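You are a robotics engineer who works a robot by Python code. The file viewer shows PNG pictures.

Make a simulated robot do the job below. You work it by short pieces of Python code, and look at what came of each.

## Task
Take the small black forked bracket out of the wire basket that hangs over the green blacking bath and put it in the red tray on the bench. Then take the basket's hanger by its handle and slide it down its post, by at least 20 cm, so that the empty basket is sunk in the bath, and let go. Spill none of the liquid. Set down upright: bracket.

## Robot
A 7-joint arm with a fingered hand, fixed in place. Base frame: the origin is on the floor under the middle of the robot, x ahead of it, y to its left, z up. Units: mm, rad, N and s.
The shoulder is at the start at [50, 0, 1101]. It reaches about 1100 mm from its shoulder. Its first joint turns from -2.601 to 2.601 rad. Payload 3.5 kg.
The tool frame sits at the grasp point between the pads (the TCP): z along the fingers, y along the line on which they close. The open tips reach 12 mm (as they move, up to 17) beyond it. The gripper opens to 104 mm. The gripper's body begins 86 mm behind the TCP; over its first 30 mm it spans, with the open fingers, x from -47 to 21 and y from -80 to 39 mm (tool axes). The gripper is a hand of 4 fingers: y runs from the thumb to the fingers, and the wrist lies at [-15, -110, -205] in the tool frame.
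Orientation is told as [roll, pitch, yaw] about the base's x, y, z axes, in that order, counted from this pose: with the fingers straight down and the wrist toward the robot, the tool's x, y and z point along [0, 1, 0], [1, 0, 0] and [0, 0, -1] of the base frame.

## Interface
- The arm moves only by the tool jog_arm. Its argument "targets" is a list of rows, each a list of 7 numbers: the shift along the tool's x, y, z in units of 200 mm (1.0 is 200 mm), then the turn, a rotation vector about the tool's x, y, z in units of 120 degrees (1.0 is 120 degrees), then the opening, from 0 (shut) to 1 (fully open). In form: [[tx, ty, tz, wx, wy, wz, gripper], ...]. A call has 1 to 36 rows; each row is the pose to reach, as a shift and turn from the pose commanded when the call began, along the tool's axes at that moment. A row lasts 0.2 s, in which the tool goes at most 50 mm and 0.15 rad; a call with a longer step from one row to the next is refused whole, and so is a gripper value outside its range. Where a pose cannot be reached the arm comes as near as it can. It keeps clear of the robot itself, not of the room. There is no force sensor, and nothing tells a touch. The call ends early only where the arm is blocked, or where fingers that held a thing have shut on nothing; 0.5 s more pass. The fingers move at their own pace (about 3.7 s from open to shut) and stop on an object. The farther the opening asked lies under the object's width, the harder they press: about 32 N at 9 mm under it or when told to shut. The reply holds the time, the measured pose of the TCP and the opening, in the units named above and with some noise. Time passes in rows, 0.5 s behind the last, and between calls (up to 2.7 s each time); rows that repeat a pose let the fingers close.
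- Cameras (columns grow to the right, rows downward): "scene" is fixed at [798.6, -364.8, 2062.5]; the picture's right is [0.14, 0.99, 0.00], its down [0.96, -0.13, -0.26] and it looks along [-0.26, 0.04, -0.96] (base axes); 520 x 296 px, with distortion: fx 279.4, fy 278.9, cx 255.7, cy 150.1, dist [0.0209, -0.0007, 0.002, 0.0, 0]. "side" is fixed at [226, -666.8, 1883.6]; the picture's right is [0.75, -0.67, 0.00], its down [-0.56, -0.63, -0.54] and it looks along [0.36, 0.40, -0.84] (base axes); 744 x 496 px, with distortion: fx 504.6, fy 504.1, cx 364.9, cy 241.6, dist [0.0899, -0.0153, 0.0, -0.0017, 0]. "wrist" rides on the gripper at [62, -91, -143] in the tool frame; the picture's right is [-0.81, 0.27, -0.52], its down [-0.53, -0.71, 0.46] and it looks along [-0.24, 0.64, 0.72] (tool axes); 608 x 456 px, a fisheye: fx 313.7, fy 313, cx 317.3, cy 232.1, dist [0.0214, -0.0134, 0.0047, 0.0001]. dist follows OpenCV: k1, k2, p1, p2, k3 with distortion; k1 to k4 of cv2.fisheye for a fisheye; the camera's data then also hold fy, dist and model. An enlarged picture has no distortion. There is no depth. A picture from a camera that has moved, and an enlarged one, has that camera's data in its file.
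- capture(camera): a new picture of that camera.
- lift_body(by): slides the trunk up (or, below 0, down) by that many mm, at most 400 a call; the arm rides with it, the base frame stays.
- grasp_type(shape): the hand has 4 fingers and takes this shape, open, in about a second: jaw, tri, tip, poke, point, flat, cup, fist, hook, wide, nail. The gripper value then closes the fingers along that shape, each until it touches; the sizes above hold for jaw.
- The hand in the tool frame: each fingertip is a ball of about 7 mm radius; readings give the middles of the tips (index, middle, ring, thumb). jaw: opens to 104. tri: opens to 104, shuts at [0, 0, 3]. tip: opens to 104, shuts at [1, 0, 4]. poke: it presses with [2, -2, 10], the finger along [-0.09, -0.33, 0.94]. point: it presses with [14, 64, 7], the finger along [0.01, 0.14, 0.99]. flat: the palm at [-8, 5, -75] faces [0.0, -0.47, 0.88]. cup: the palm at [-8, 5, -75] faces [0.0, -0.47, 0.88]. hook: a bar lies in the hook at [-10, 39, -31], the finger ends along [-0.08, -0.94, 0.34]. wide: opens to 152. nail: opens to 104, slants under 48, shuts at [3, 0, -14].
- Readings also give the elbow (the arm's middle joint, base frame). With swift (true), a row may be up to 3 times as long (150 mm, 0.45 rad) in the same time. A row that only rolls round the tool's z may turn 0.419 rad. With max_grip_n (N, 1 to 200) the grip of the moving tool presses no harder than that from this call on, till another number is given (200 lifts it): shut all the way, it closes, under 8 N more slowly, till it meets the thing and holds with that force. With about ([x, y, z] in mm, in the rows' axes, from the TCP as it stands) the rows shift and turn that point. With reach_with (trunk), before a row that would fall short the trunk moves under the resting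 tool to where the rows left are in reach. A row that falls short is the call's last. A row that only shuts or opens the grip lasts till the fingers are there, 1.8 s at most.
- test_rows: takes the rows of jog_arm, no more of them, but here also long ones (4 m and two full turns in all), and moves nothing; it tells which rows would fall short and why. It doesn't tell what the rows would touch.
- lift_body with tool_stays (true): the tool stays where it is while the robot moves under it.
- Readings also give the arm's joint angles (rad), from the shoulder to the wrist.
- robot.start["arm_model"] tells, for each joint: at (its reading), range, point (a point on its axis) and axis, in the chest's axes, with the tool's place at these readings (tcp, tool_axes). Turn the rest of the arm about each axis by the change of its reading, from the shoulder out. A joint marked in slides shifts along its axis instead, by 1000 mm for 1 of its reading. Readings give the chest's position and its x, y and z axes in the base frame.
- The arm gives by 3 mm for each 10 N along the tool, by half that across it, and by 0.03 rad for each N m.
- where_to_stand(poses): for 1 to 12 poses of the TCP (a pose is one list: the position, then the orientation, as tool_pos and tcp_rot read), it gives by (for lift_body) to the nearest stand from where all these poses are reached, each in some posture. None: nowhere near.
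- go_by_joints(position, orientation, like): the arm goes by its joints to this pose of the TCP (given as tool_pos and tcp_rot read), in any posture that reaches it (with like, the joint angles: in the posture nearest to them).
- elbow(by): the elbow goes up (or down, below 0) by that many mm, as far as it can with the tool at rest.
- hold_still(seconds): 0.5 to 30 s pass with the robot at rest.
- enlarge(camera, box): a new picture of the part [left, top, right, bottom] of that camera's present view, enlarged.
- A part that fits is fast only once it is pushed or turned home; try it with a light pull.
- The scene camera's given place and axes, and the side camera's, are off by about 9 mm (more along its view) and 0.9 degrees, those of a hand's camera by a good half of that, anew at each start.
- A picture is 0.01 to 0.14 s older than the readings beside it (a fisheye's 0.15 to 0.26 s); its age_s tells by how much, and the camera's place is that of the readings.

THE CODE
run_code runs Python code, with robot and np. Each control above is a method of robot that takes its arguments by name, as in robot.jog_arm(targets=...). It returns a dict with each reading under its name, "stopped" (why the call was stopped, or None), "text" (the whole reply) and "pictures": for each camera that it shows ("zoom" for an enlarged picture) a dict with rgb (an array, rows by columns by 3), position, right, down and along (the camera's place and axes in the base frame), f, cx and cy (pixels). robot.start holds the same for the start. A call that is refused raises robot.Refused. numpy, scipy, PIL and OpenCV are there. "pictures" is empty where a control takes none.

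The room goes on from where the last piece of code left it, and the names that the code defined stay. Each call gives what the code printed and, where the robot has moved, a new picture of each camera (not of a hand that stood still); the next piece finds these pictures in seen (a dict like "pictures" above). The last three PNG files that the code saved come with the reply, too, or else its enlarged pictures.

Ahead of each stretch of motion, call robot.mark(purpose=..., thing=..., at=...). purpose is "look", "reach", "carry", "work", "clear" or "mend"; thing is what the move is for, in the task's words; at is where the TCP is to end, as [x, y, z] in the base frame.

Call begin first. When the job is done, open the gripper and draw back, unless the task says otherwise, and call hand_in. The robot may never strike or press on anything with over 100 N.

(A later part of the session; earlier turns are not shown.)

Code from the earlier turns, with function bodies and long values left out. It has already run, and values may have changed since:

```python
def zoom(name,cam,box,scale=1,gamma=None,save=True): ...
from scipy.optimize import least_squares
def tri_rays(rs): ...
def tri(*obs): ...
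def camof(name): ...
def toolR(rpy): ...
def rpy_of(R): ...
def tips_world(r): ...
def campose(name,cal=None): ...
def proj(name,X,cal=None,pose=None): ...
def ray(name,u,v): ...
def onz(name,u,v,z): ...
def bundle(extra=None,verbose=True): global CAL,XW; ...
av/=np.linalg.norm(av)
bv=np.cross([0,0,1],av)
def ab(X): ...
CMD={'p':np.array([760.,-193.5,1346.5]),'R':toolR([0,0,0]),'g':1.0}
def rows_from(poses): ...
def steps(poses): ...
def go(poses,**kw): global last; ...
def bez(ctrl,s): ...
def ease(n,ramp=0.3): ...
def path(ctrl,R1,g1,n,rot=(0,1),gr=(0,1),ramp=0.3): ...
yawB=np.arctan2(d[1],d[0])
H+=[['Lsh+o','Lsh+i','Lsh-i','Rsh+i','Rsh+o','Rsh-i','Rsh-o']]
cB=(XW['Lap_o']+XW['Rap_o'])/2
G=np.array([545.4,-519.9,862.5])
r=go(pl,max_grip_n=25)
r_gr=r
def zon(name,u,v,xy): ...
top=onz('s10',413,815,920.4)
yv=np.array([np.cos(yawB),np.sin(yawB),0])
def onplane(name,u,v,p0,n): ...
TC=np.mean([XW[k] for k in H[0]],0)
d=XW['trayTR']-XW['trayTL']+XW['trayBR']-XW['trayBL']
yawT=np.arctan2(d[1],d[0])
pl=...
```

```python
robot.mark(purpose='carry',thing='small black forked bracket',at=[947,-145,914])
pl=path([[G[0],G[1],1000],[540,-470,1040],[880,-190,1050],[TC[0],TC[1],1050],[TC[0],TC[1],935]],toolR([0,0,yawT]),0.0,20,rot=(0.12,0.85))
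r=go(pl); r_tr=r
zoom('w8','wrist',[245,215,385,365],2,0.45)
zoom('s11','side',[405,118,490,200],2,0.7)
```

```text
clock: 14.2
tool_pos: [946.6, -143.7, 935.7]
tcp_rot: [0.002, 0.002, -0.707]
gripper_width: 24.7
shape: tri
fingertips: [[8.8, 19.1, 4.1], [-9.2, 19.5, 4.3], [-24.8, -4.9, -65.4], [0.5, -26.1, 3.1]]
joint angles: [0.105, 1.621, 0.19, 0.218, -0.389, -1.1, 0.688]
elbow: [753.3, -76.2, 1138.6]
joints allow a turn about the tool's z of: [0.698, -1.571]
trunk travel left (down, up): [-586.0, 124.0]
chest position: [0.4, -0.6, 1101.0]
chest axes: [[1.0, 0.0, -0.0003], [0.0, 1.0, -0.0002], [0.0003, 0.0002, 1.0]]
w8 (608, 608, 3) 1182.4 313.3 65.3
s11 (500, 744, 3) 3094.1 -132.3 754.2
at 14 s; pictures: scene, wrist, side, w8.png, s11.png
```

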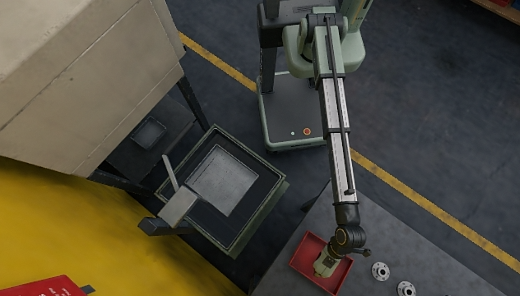

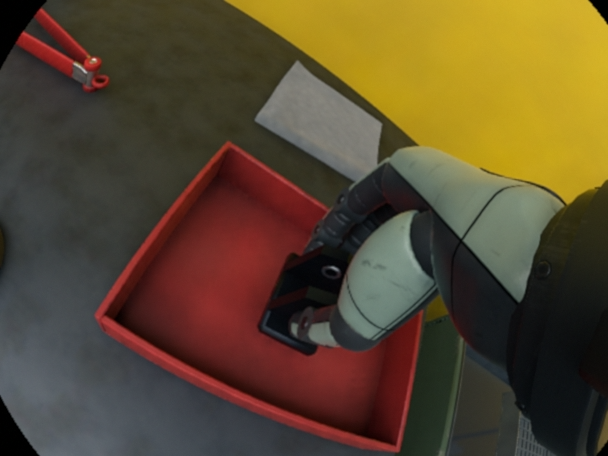

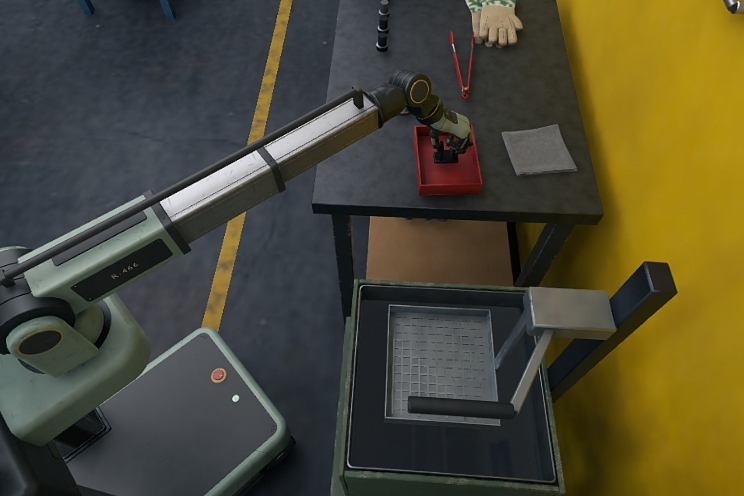

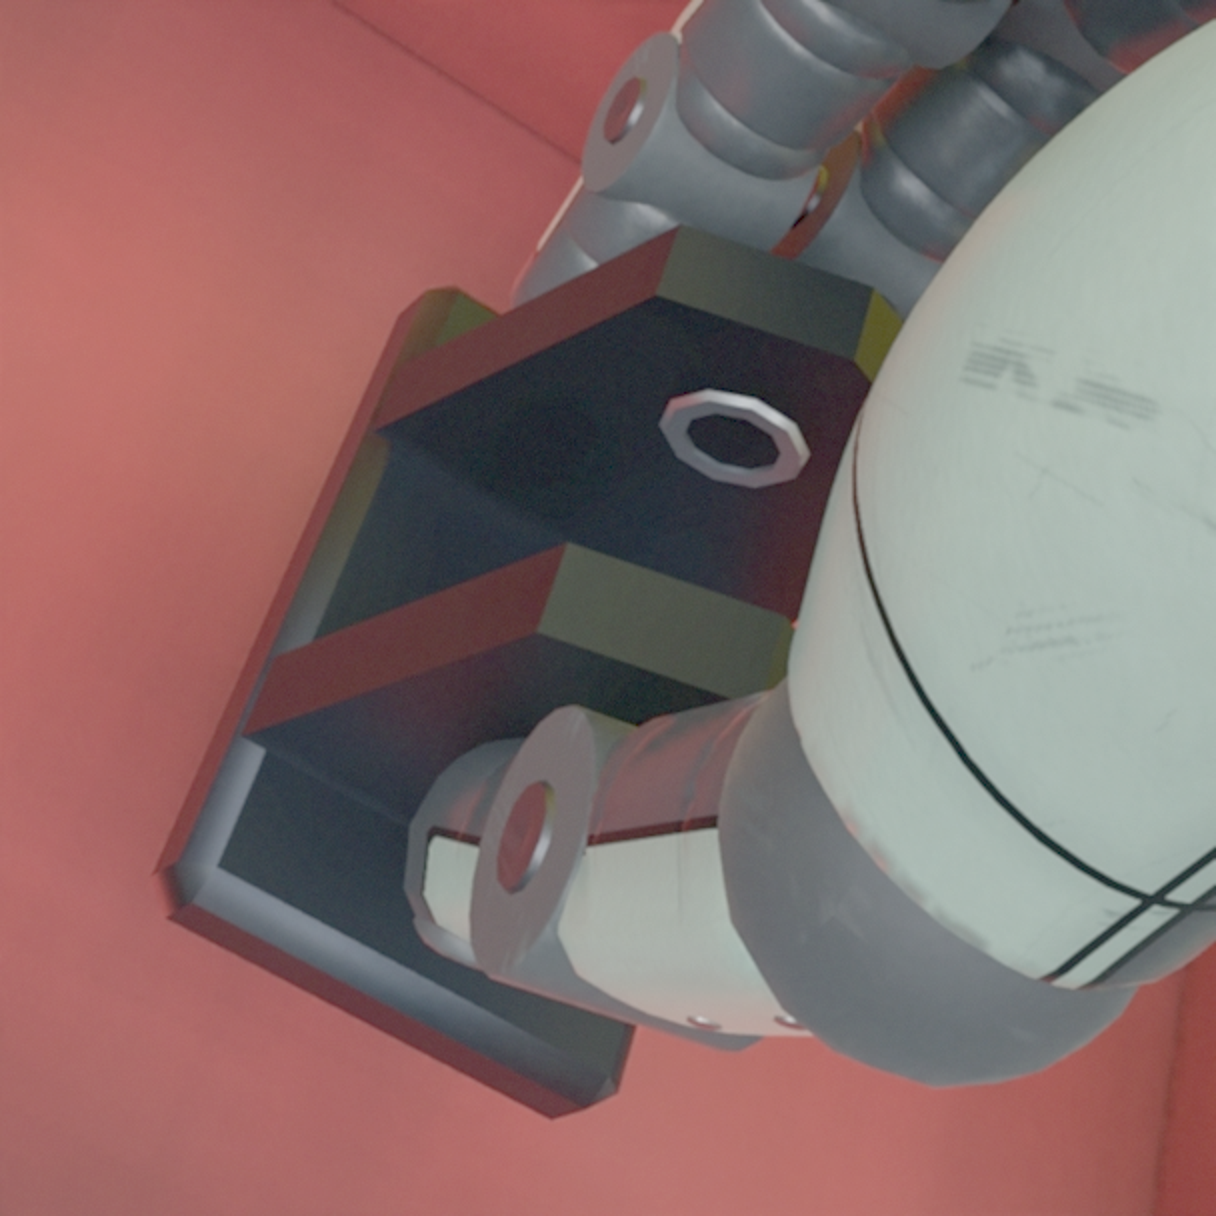

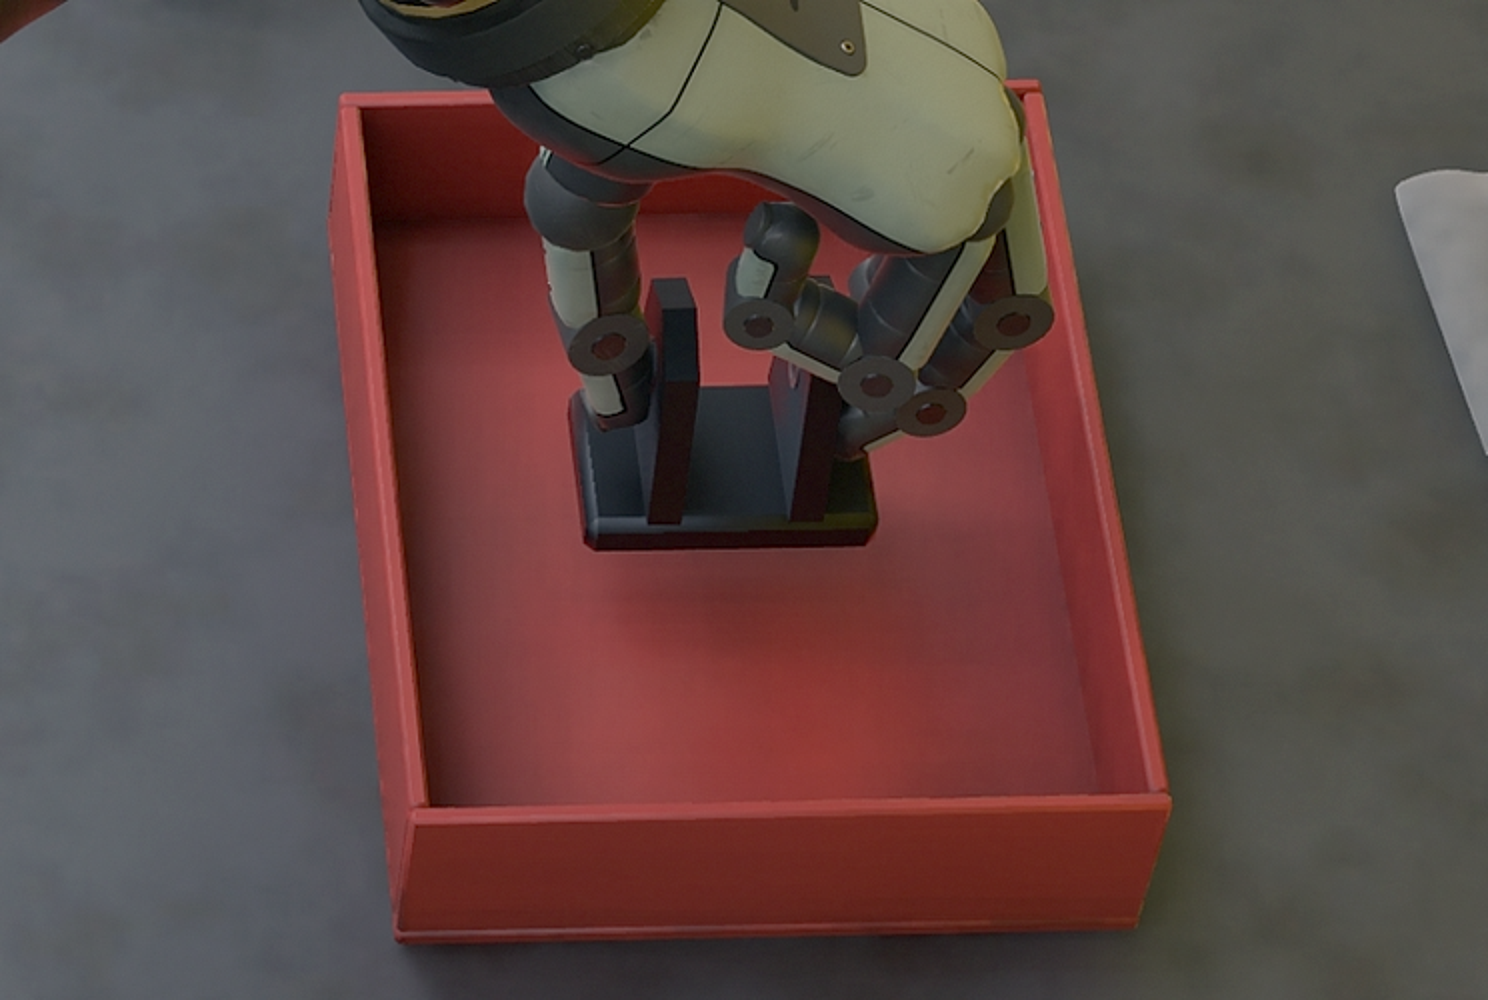

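```python
zoom('w9','wrist',[190,130,265,205],1,0.6)
zoom('w10','wrist',[80,285,150,355],1,0.6)
print(proj('w9',XW['trayTR']),proj('w9',np.array([1063.5,-118.3,886.2])),proj('w10',XW['trayTL']))
print(tri(('w8',538,632),('s11',654,279)),tri(('w8',568,542),('s11',687,279)))
Rg=toolR(r_gr['tcp_rot']);Rt=toolR(r_tr['tcp_rot'])
def carry(X): return np.array(r_tr['tool_pos'])+Rt@Rg.T@(X-np.array(r_gr['tool_pos']))
for k in ['Lsh+o','Lsh+i','Rba-i']: print(k,carry(XW[k]),proj('s11',carry(XW[k])))
X=carry(XW['Rba-i']); print(zon('s11',790,521,X),zon('s11',788,547,X))
```

```text
w9 (608, 608, 3) 2205.6 979.3 794.1
w10 (608, 608, 3) 1502.1 1498.3 -226.0
[312.431 112.851] [236.601 359.381] [186.38  251.234]
(array([ 940.031, -121.521,  952.482]), [0.7, 0.7]) (array([ 945.31 , -125.951,  952.346]), [0.5, 0.5])
Lsh+o [ 941.299 -121.661  952.016] [655.607 279.49 ]
Lsh+i [ 946.584 -126.115  951.961] [689.738 278.836]
Rba-i [ 941.453 -166.34   916.204] [794.182 522.58 ]
(np.float64(916.4545658022329), np.float64(0.8918720033670249)) (np.float64(908.6709744686218), np.float64(0.2550228460413687))
at 14 s; pictures: w9.png, w10.png
```

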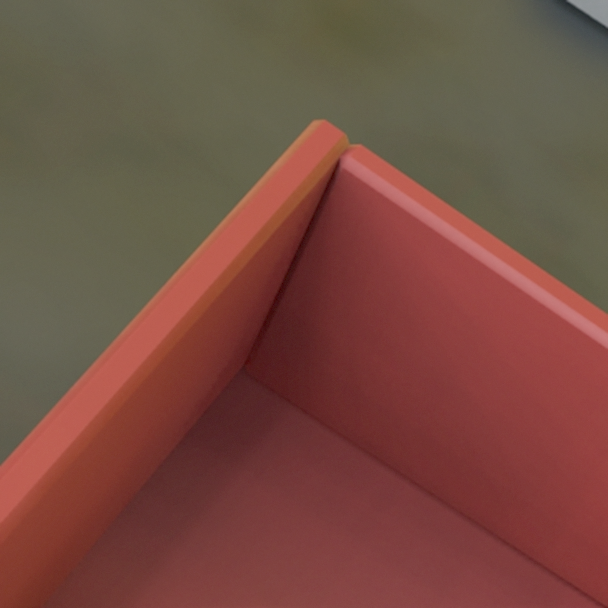

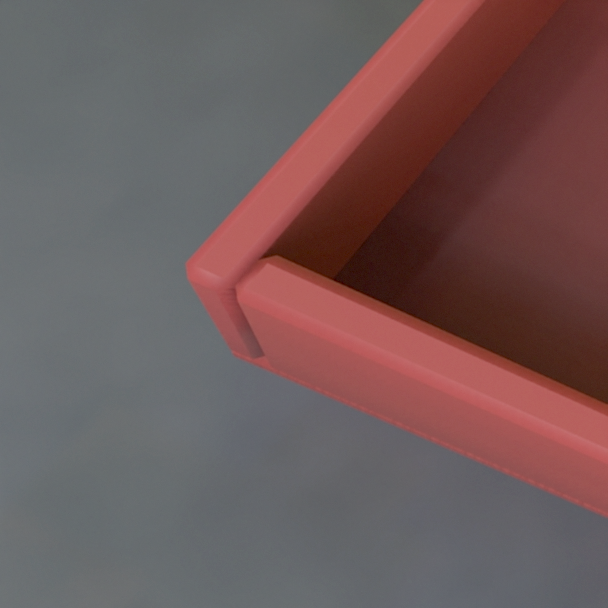

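```python
print(tri(('s10',999,207),('w9',244,369),('w1',373,139)))
print('stand',tri(('c2',1033,326),('w4',226,695),('s7',217,768)))
print('liquid',tri(('s7',293,690),('w6',18,1008)),tri(('c5',892,200),('w6',1055,680)))
robot.mark(purpose='carry',thing='small black forked bracket',at=[947,-145,913])
D=np.array([TC[0],TC[1],912.3])
pl=path([D],CMD['R'],0.0,4,ramp=0.45)
r=go(pl); r_dn=r
zoom('w11','wrist',[245,215,385,365],1,0.45)
zoom('s12','side',[405,118,490,200],2,0.7)
```

```text
(array([1063.297, -118.562,  886.946]), [0.5, 1.3, 1.8])
stand (array([ 580.159, -159.192,  498.784]), [1.7, 1.9, 0.4])
liquid (array([ 582.31 , -233.252,  719.817]), [0.7, 0.7]) (array([ 307.243, -509.536,  725.412]), [0.5, 0.5])
clock: 15.4
tool_pos: [947.6, -145.9, 912.8]
tcp_rot: [0.002, 0.002, -0.707]
gripper_width: 24.8
shape: tri
fingertips: [[8.8, 19.1, 4.1], [-9.2, 19.5, 4.3], [-24.8, -4.9, -65.4], [0.5, -26.1, 3.1]]
joint angles: [0.106, 1.593, 0.19, 0.216, -0.396, -1.072, 0.698]
elbow: [753.3, -74.7, 1117.5]
joints allow a turn about the tool's z of: [0.698, -1.571]
trunk travel left (down, up): [-586.0, 124.0]
chest position: [0.2, -0.6, 1101.0]
chest axes: [[1.0, 0.0, -0.0001], [0.0, 1.0, -0.0002], [0.0001, 0.0002, 1.0]]
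w11 (608, 608, 3) 1182.4 313.3 65.3
s12 (500, 744, 3) 3094.1 -132.3 754.2
at 15 s; pictures: scene, wrist, side, w11.png, s12.png
```

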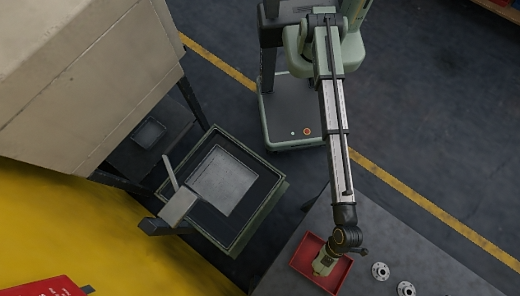

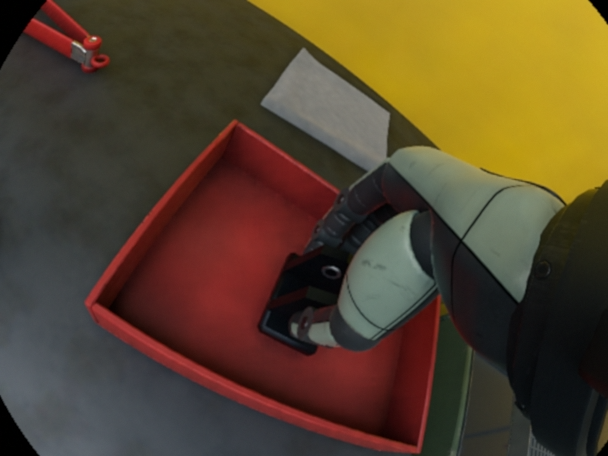

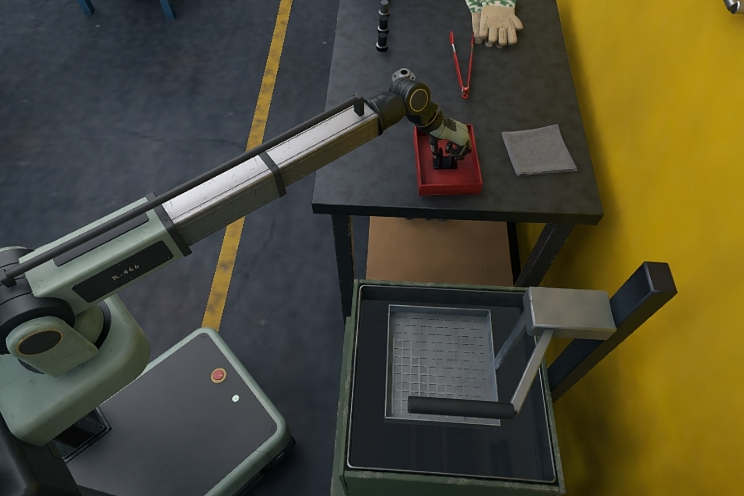

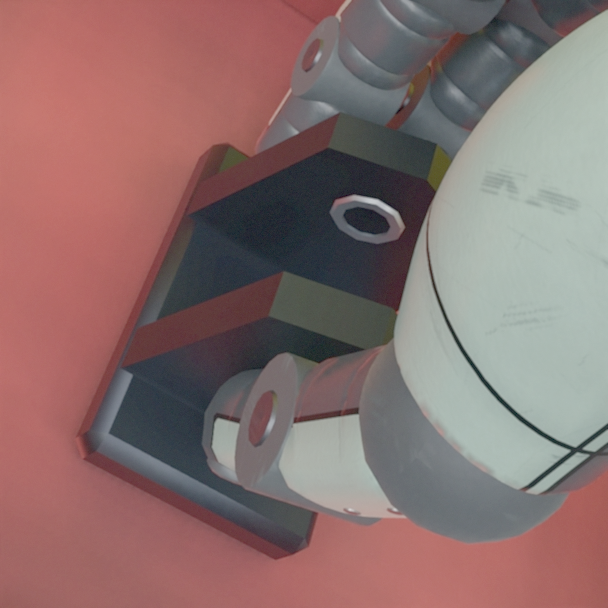

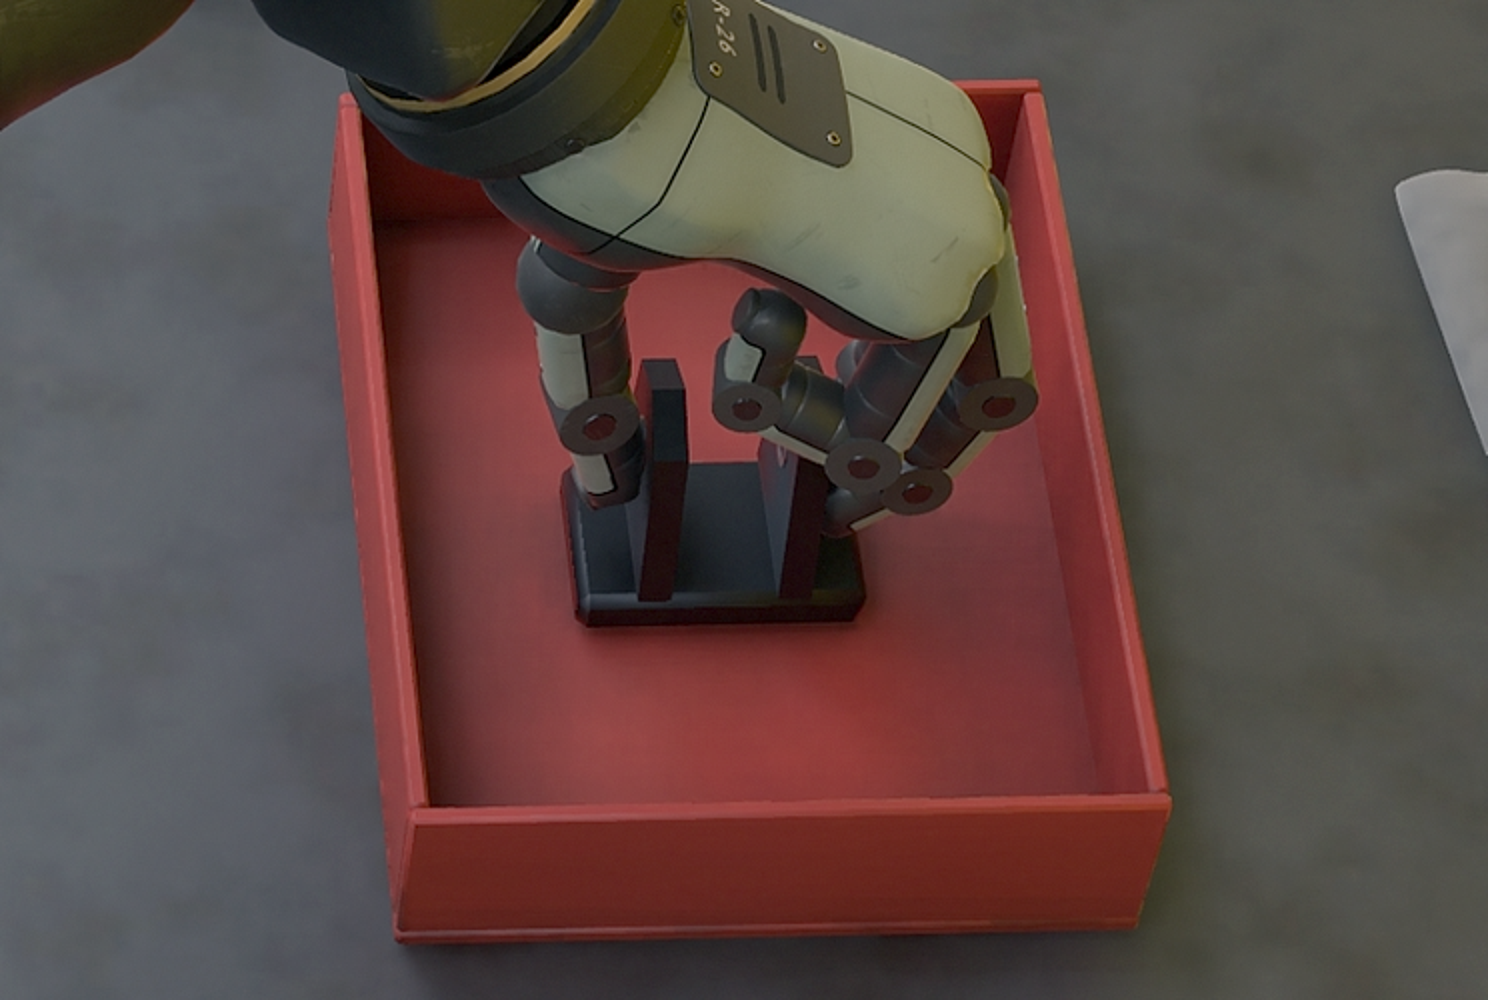

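```python
hv=XW['hroot']-XW['hfree'];hv[2]=0;hv/=np.linalg.norm(hv); print(np.degrees(np.arctan2(hv[1],hv[0])))
BC=np.mean([XW[k] for k in H[1]],0)
HC=(XW['hroot']+XW['hfree'])/2+hv*5; print(HC,ab(HC))
hb=np.cross([0,0,1],hv); up=np.array([0,0,1.]); t=np.radians(20)
RH=np.array([hv,-hb*np.cos(t)+up*np.sin(t),-hb*np.sin(t)-up*np.cos(t)]).T; print(np.linalg.det(RH),rpy_of(RH))
HG=HC-RH@np.array([0,-1.5,2.]); HP=HG-RH[:,2]*50
def W(a,b,z): return np.array([*(BC+a*av+b*bv)[:2],z])
keep=dict(CMD)
D2=D-[0,0,1.3]
rel=[(D2,CMD['R'],0.0),(D2,CMD['R'],0.6)]
CMD.update(p=D2,g=0.6)
trav=path([D2+[0,0,170],W(15,480,1150),W(-20,120,1230),HP-RH[:,2]*90+hb*40,HP],RH,0.66,23,rot=(0.1,0.9))
print(steps(trav))
CMD.update(keep)
for q in trav: print(ab(q[0]),np.degrees(rpy_of(q[1])).round(0),'fing',ab(q[0]+q[1]@[0,45,10]),'cam',ab(q[0]+q[1]@[62,-91,-143]))
print(robot.test_rows(targets=rows_from(rel+trav+[(HG,RH,0.6),(HG-[0,0,240],RH,0.6)]))['text'])
```

```text
-44.68773069098374
[ 454.922 -609.063 1122.153] [   0.4 -160.1 1122.2]
0.9999999999999999 [ 0.    -0.349 -2.351]
(array([ 5.218, 15.377, 24.745, 32.816, 39.157, 43.486, 45.649, 45.886, 45.907, 45.914, 45.918, 45.92 , 45.92 , 45.92 , 45.92 , 45.919, 45.724, 43.592, 39.204,
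       32.787, 24.698, 15.362,  5.215]), array([0.   , 0.   , 0.   , 0.   , 0.051, 0.081, 0.103, 0.118, 0.13 , 0.138, 0.143, 0.145, 0.143, 0.138, 0.13 , 0.118, 0.103, 0.081, 0.051, 0.   , 0.   ,
       0.   , 0.   ]))
[ 19.8 516.7 916.2] [  0.   0. -40.] fing [ 64.6 520.3 906.2] cam [ -75.9  571.2 1059.2]
[ 19.8 516.5 931.6] [  0.   0. -40.] fing [ 64.6 520.1 921.6] cam [ -75.9  570.9 1074.6]
[ 19.6 515.1 956.3] [  0.   0. -40.] fing [ 64.4 518.7 946.3] cam [ -76.1  569.5 1099.3]
[ 19.1 510.2 988.7] [  0.   0. -40.] fing [ 63.9 513.8 978.7] cam [ -76.6  564.7 1131.7]
[  17.8  497.7 1025.8] [ -0.  -0. -43.] fing [  62.9  499.  1016.2] cam [ -76.3  558.  1167.5]
[  15.7  474.2 1062.3] [ -1.  -1. -48.] fing [  60.8  471.8 1053.4] cam [ -75.3  543.5 1201.9]
[  12.9  441.1 1093.7] [ -2.  -2. -53.] fing [  57.8  434.1 1085.6] cam [ -73.   521.6 1230.5]
[  10.1  402.9 1119. ] [ -3.  -4. -60.] fing [  54.   390.7 1112. ] cam [ -68.7  495.4 1252.5]
[   7.3  362.  1139.7] [ -4.  -5. -67.] fing [  49.5  344.2 1133.9] cam [ -61.9  466.6 1269.5]
[   4.8  319.6 1157. ] [ -4.  -7. -75.] fing [  44.3  296.2 1152.6] cam [ -52.7  435.4 1282.9]
[   2.5  276.1 1171.7] [ -4.  -9. -83.] fing [  38.4  247.4 1168.9] cam [ -41.1  401.9 1293.6]
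[   0.5  232.  1184.2] [ -4. -11. -91.] fing [  32.1  198.4 1183. ] cam [ -27.8  365.6 1302.2]
[  -1.1  187.4 1194.9] [ -4. -13. -99.] fing [  25.5  149.7 1195.1] cam [ -13.3  326.4 1309.3]
[  -2.4  142.3 1203.7] [  -4.  -15. -107.] fing [  18.9  101.5 1205.4] cam [   1.7  284.4 1314.9]
[  -3.2   96.9 1210.5] [  -3.  -16. -114.] fing [  12.7   53.8 1213.5] cam [  16.4  239.7 1319.1]
[  -3.6   51.2 1215.2] [  -2.  -18. -121.] fing [   7.2    6.6 1219.3] cam [  30.2  193.  1321.7]
[  -3.5    5.6 1217.1] [  -1.  -19. -127.] fing [   2.7  -39.8 1222.1] cam [  42.5  145.1 1322. ]
[  -2.9  -38.  1215.3] [  -1.  -20. -132.] fing [  -0.3  -83.7 1221. ] cam [  52.5   98.9 1319.2]
[  -1.8  -76.7 1209.1] [   0.  -20. -135.] fing [  -1.6 -122.4 1215.1] cam [  59.3   58.1 1312.3]
[  -0.7 -107.7 1198.5] [   0.  -20. -135.] fing [  -0.5 -153.4 1204.4] cam [  60.4   27.1 1301.7]
[   0.  -128.8 1185.7] [   0.  -20. -135.] fing [   0.3 -174.5 1191.7] cam [  61.2    6.  1289. ]
[   0.3 -140.2 1175.4] [   0.  -20. -135.] fing [   0.6 -185.9 1181.4] cam [  61.5   -5.4 1278.7]
[   0.3 -143.7 1171.5] [   0.  -20. -135.] fing [   0.6 -189.4 1177.5] cam [  61.5   -8.9 1274.8]
every row is in reach
fingertips at the last pose, as now bent (base frame): [[447.0, -630.0, 887.0], [434.0, -617.0, 887.0], [455.0, -573.0, 944.0], [470.0, -593.0, 873.0]]
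at 15 s; pictures: scene, wrist, side
```

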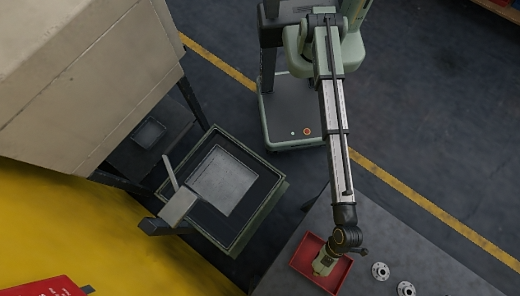

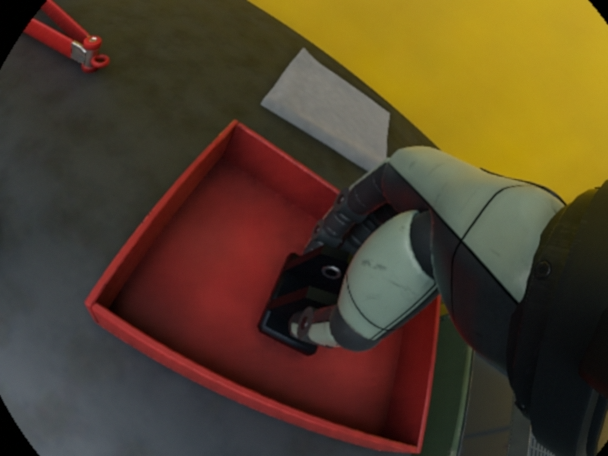

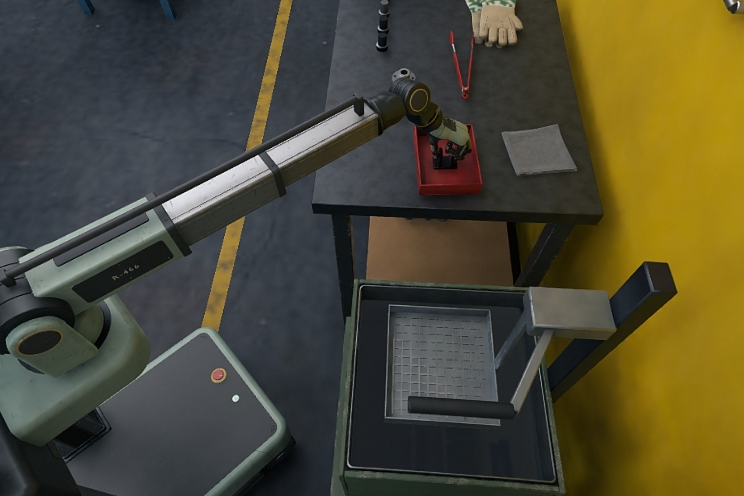

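```python
robot.mark(purpose='clear',thing='small black forked bracket',at=[float(round(x)) for x in D2])
r=go(rel)
if r['stopped'] is None and r['gripper_width']>50:
    robot.mark(purpose='reach',thing="handle of the basket's hanger",at=[float(round(x)) for x in HG])
    r=go(trav); r_hp=r
    zoom('s13','side',[405,118,490,200],1,0.7)
    zoom('w12','wrist',[200,150,420,400],2,0.55)
    zoom('s14','side',[395,330,565,450],2,0.55)
```

```text
clock: 17.0
tool_pos: [946.8, -146.2, 911.6]
tcp_rot: [0.002, 0.002, -0.707]
gripper_width: 62.6
shape: tri
fingertips: [[8.2, 38.1, 3.9], [-9.1, 37.2, 4.5], [-24.9, -7.2, -55.9], [-0.4, -38.7, 2.9]]
joint angles: [0.106, 1.592, 0.19, 0.216, -0.394, -1.072, 0.7]
elbow: [753.0, -75.2, 1114.5]
joints allow a turn about the tool's z of: [0.698, -1.571]
trunk travel left (down, up): [-586.0, 124.0]
chest position: [0.1, -0.5, 1101.0]
chest axes: [[1.0, 0.0, 0.0], [0.0, 1.0, -0.0003], [0.0, 0.0003, 1.0]]
clock: 22.8
tool_pos: [464.5, -596.8, 1172.4]
tcp_rot: [0.0, -0.352, -2.354]
gripper_width: 70.1
shape: tri
fingertips: [[9.5, 41.0, 4.2], [-8.1, 40.2, 4.0], [-24.9, -7.2, -55.9], [0.0, -42.1, 2.7]]
joint angles: [0.719, 1.881, 0.157, 0.18, -1.033, -1.789, 1.339]
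elbow: [507.0, -400.7, 1295.4]
joints allow a turn about the tool's z of: [0.349, -2.443]
trunk travel left (down, up): [-586.0, 124.0]
chest position: [-0.8, -0.3, 1099.5]
chest axes: [[1.0, 0.0, 0.0004], [0.0, 1.0, 0.0003], [-0.0004, -0.0003, 1.0]]
s13 (500, 744, 3) 3094.1 -132.3 754.2
w12 (608, 608, 3) 672.7 323.6 188.9
s14 (500, 744, 3) 2132.7 -108.2 -368.7
at 23 s; pictures: scene, wrist, side, s13.png, w12.png, s14.png
```

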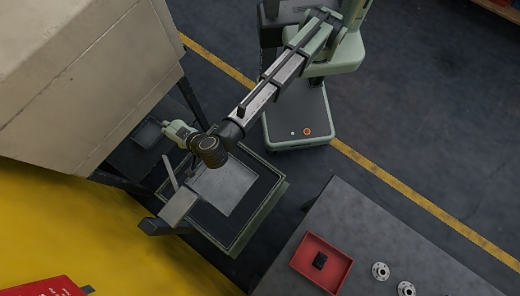

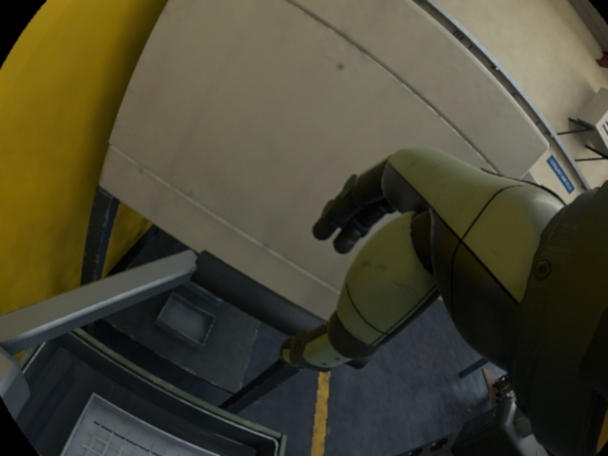

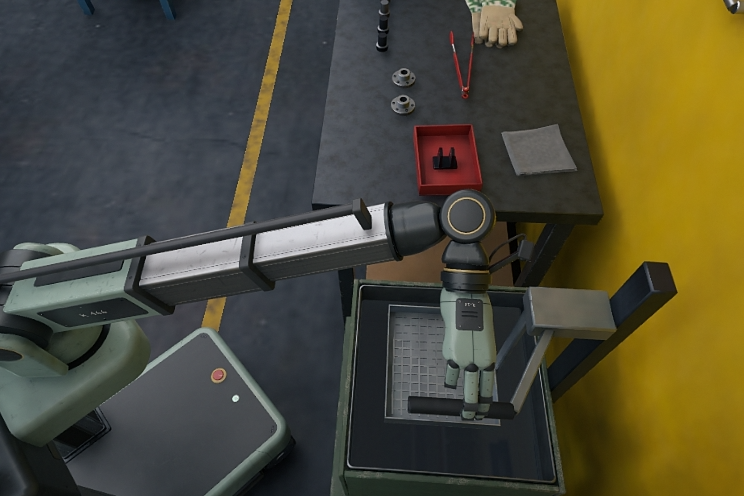

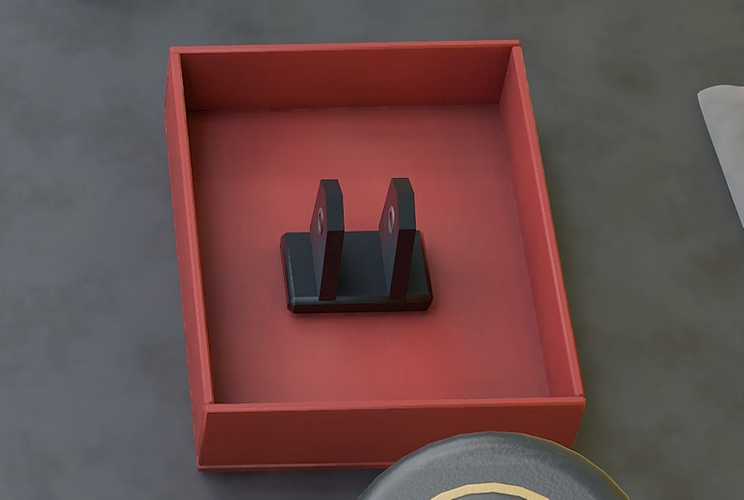

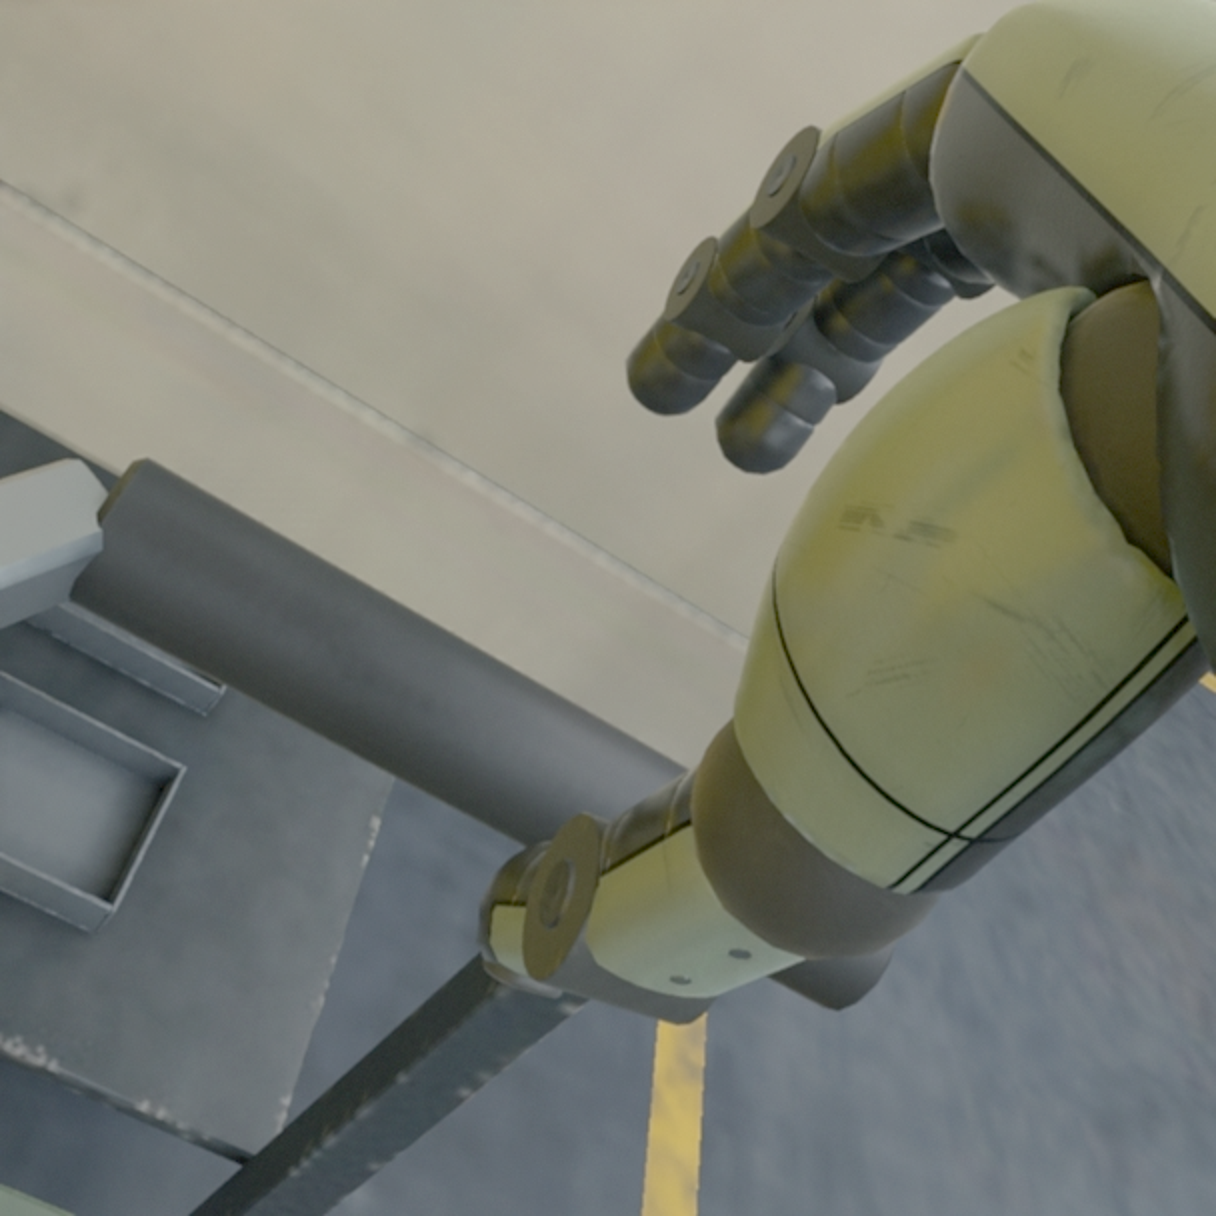

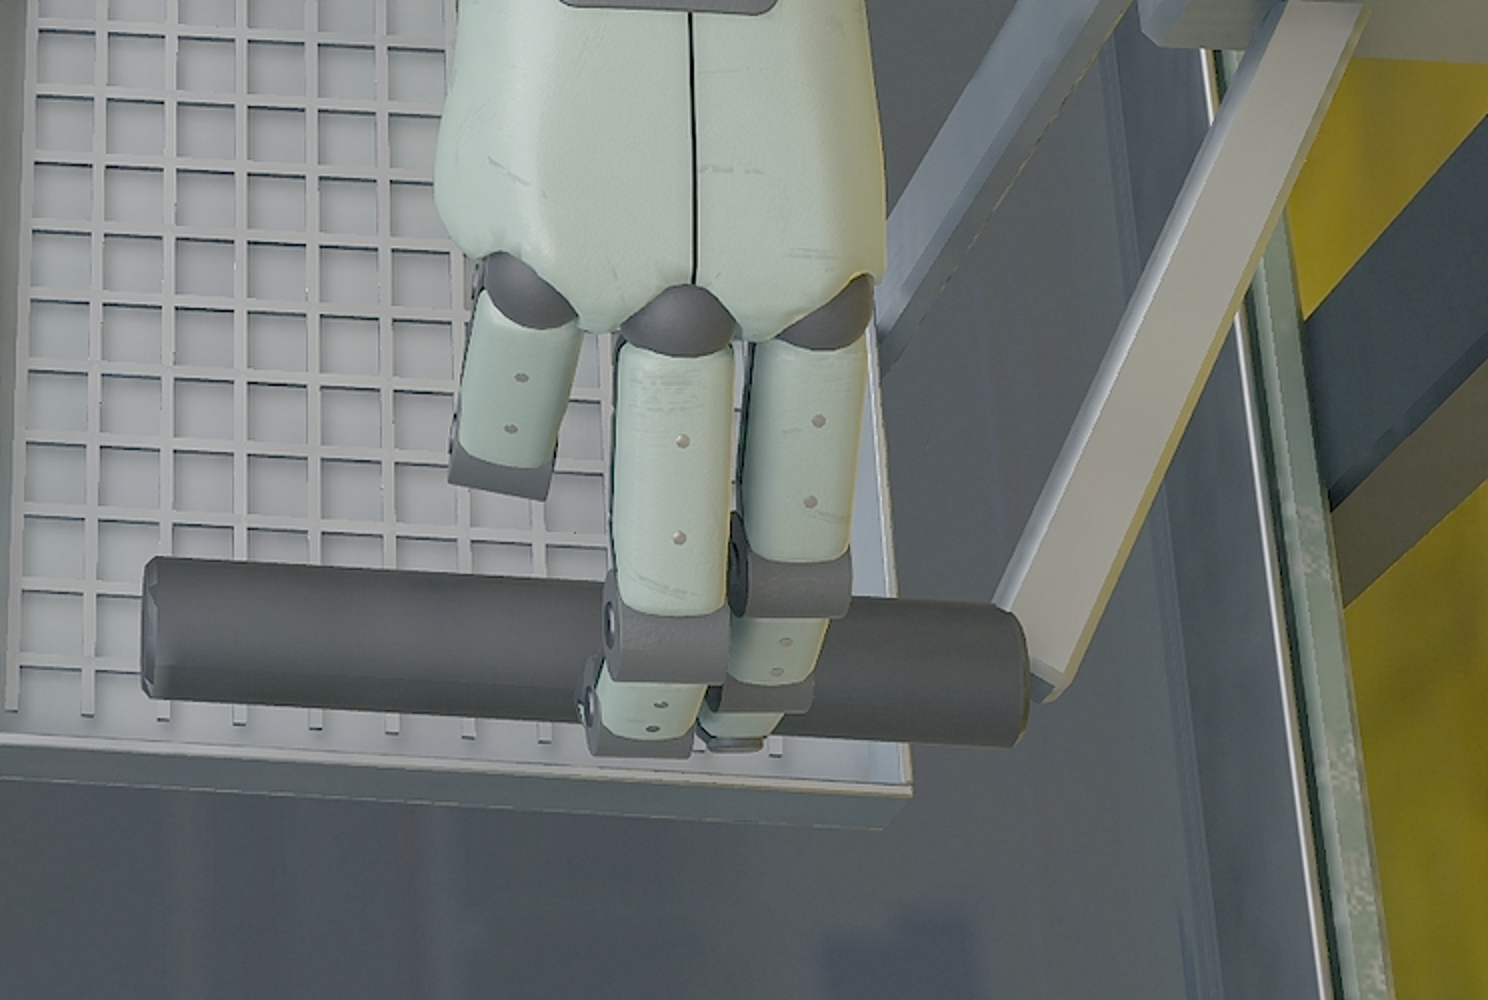

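```python
def fitbar(E,c0):
    def res(x):
        c=c0+hb*x[0]+up*x[1]; out=[]
        for n,u,v in E:
            o,d=ray(n,u,v); nn=np.cross(d,hv); nn/=np.linalg.norm(nn); out.append(abs((c-o)@nn)-x[2])
        return out
    s=least_squares(res,[0,0,13]); print(s.x,s.fun); return c0+hb*s.x[0]+up*s.x[1]
E=[('w12',152,461),('w12',686,768),('w12',76,602),('w12',524,845),('s14',165,557),('s14',990,603),('s14',165,698),('s14',1010,747)]
HC2=fitbar(E,HC); print(HC2,HC)
print('cmd-meas',CMD['p']-r_hp['tool_pos'])
print('bar in tool',toolR(r_hp['tcp_rot']).T@(HC2-r_hp['tool_pos']))
print(proj('w12',tips_world(r_hp)))
zoom('s15','side',[500,250,690,420],2,0.6)
zoom('c8','scene',[130,165,220,245],2,0.6)
```

```text
[ 0.363 -1.258 11.699] [ 0.05  -0.114 -0.242  0.177  0.229 -0.162 -0.234  0.295]
[ 455.177 -608.805 1120.895] [ 454.922 -609.063 1122.153]
cmd-meas [ 1.938 -0.621 -0.87 ]
bar in tool [ 1.864 -3.597 53.548]
[[ 672.643  375.564]
 [ 761.069  437.675]
 [1109.373  615.725]
 [ 556.649  918.004]]
s15 (500, 744, 3) 1506.3 -298.1 -24.6
c8 (295, 520, 3) 1033.2 557.1 -54.7
at 23 s; pictures: s15.png, c8.png
```

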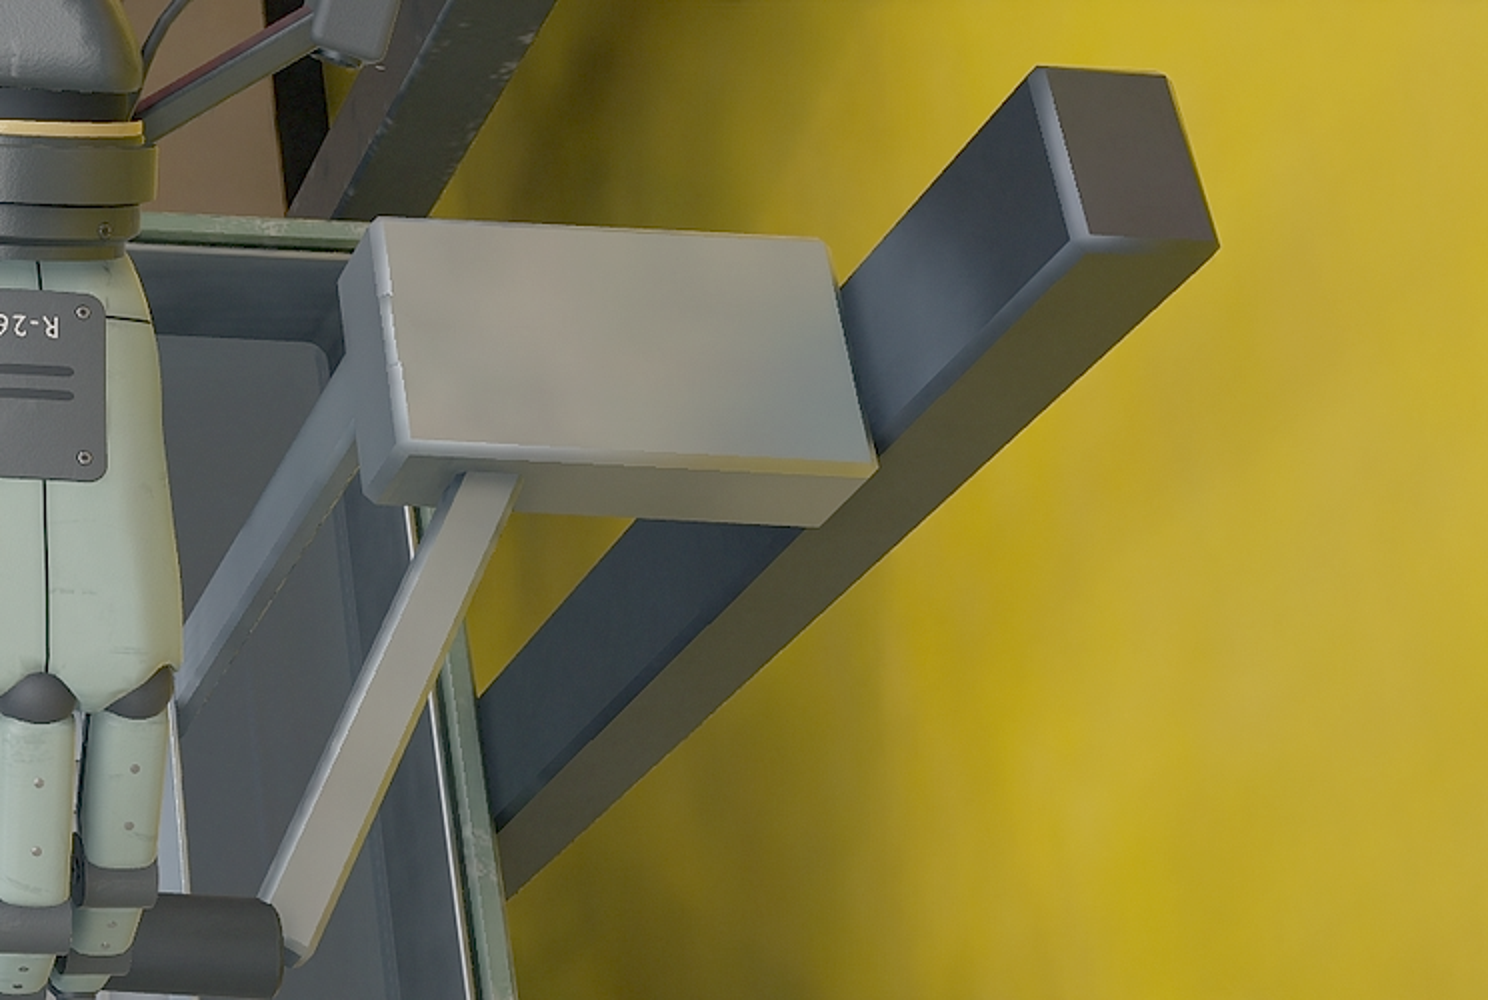

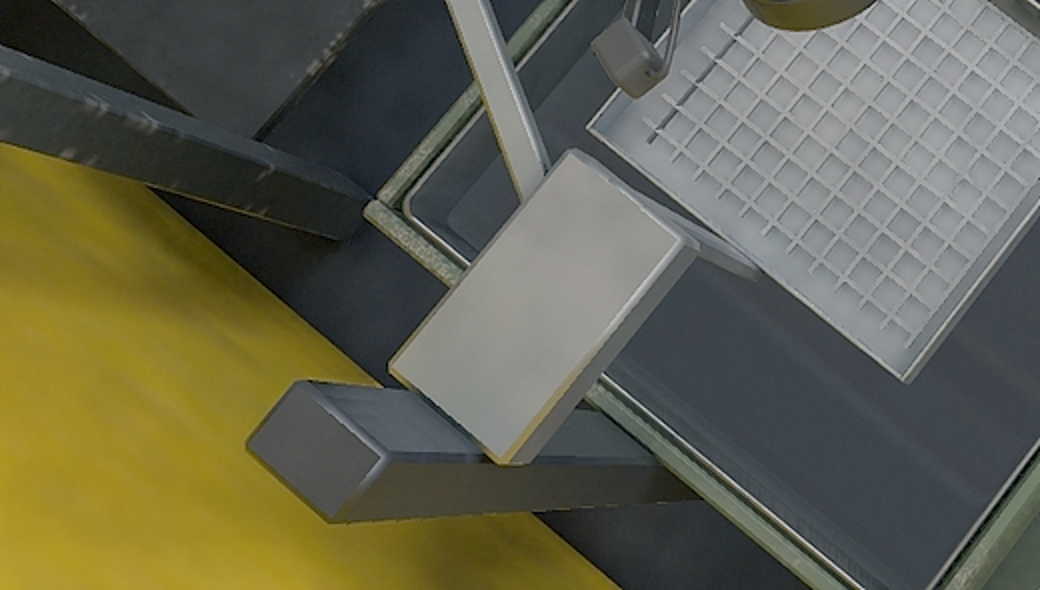

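```python
HG2=CMD['p']+RH@np.array([0,-1.8,51.5])
robot.mark(purpose='reach',thing="handle of the basket's hanger",at=[float(round(x)) for x in HG2])
pl=path([HG2],RH,0.42,5,ramp=0.4)
pl.append((HG2,RH,0.0))
r=go(pl,max_grip_n=200); r_hg=r
print('bar in tool',toolR(r['tcp_rot']).T@(HC2-r['tool_pos']))
zoom('w13','wrist',[200,150,420,400],2,0.55)
zoom('s16','side',[395,330,565,450],1,0.55)
```

```text
clock: 25.9
tool_pos: [453.1, -607.5, 1121.3]
tcp_rot: [0.002, -0.351, -2.357]
gripper_width: 14.4
shape: tri
fingertips: [[10.1, 15.7, 3.9], [-3.8, 15.0, 4.1], [-25.4, -7.1, -60.0], [1.0, -16.8, 3.2]]
joint angles: [0.744, 1.815, 0.15, 0.173, -1.018, -1.738, 1.388]
elbow: [495.2, -408.3, 1251.3]
joints allow a turn about the tool's z of: [0.349, -2.443]
trunk travel left (down, up): [-586.0, 124.0]
chest position: [-1.2, -0.3, 1099.5]
chest axes: [[1.0, 0.0, 0.0007], [0.0, 1.0, 0.0003], [-0.0007, -0.0003, 1.0]]
bar in tool [ 2.391 -0.654  0.197]
w13 (608, 608, 3) 672.7 323.6 188.9
s16 (500, 744, 3) 2132.7 -108.2 -368.7
at 26 s; pictures: scene, wrist, side, w13.png, s16.png
```

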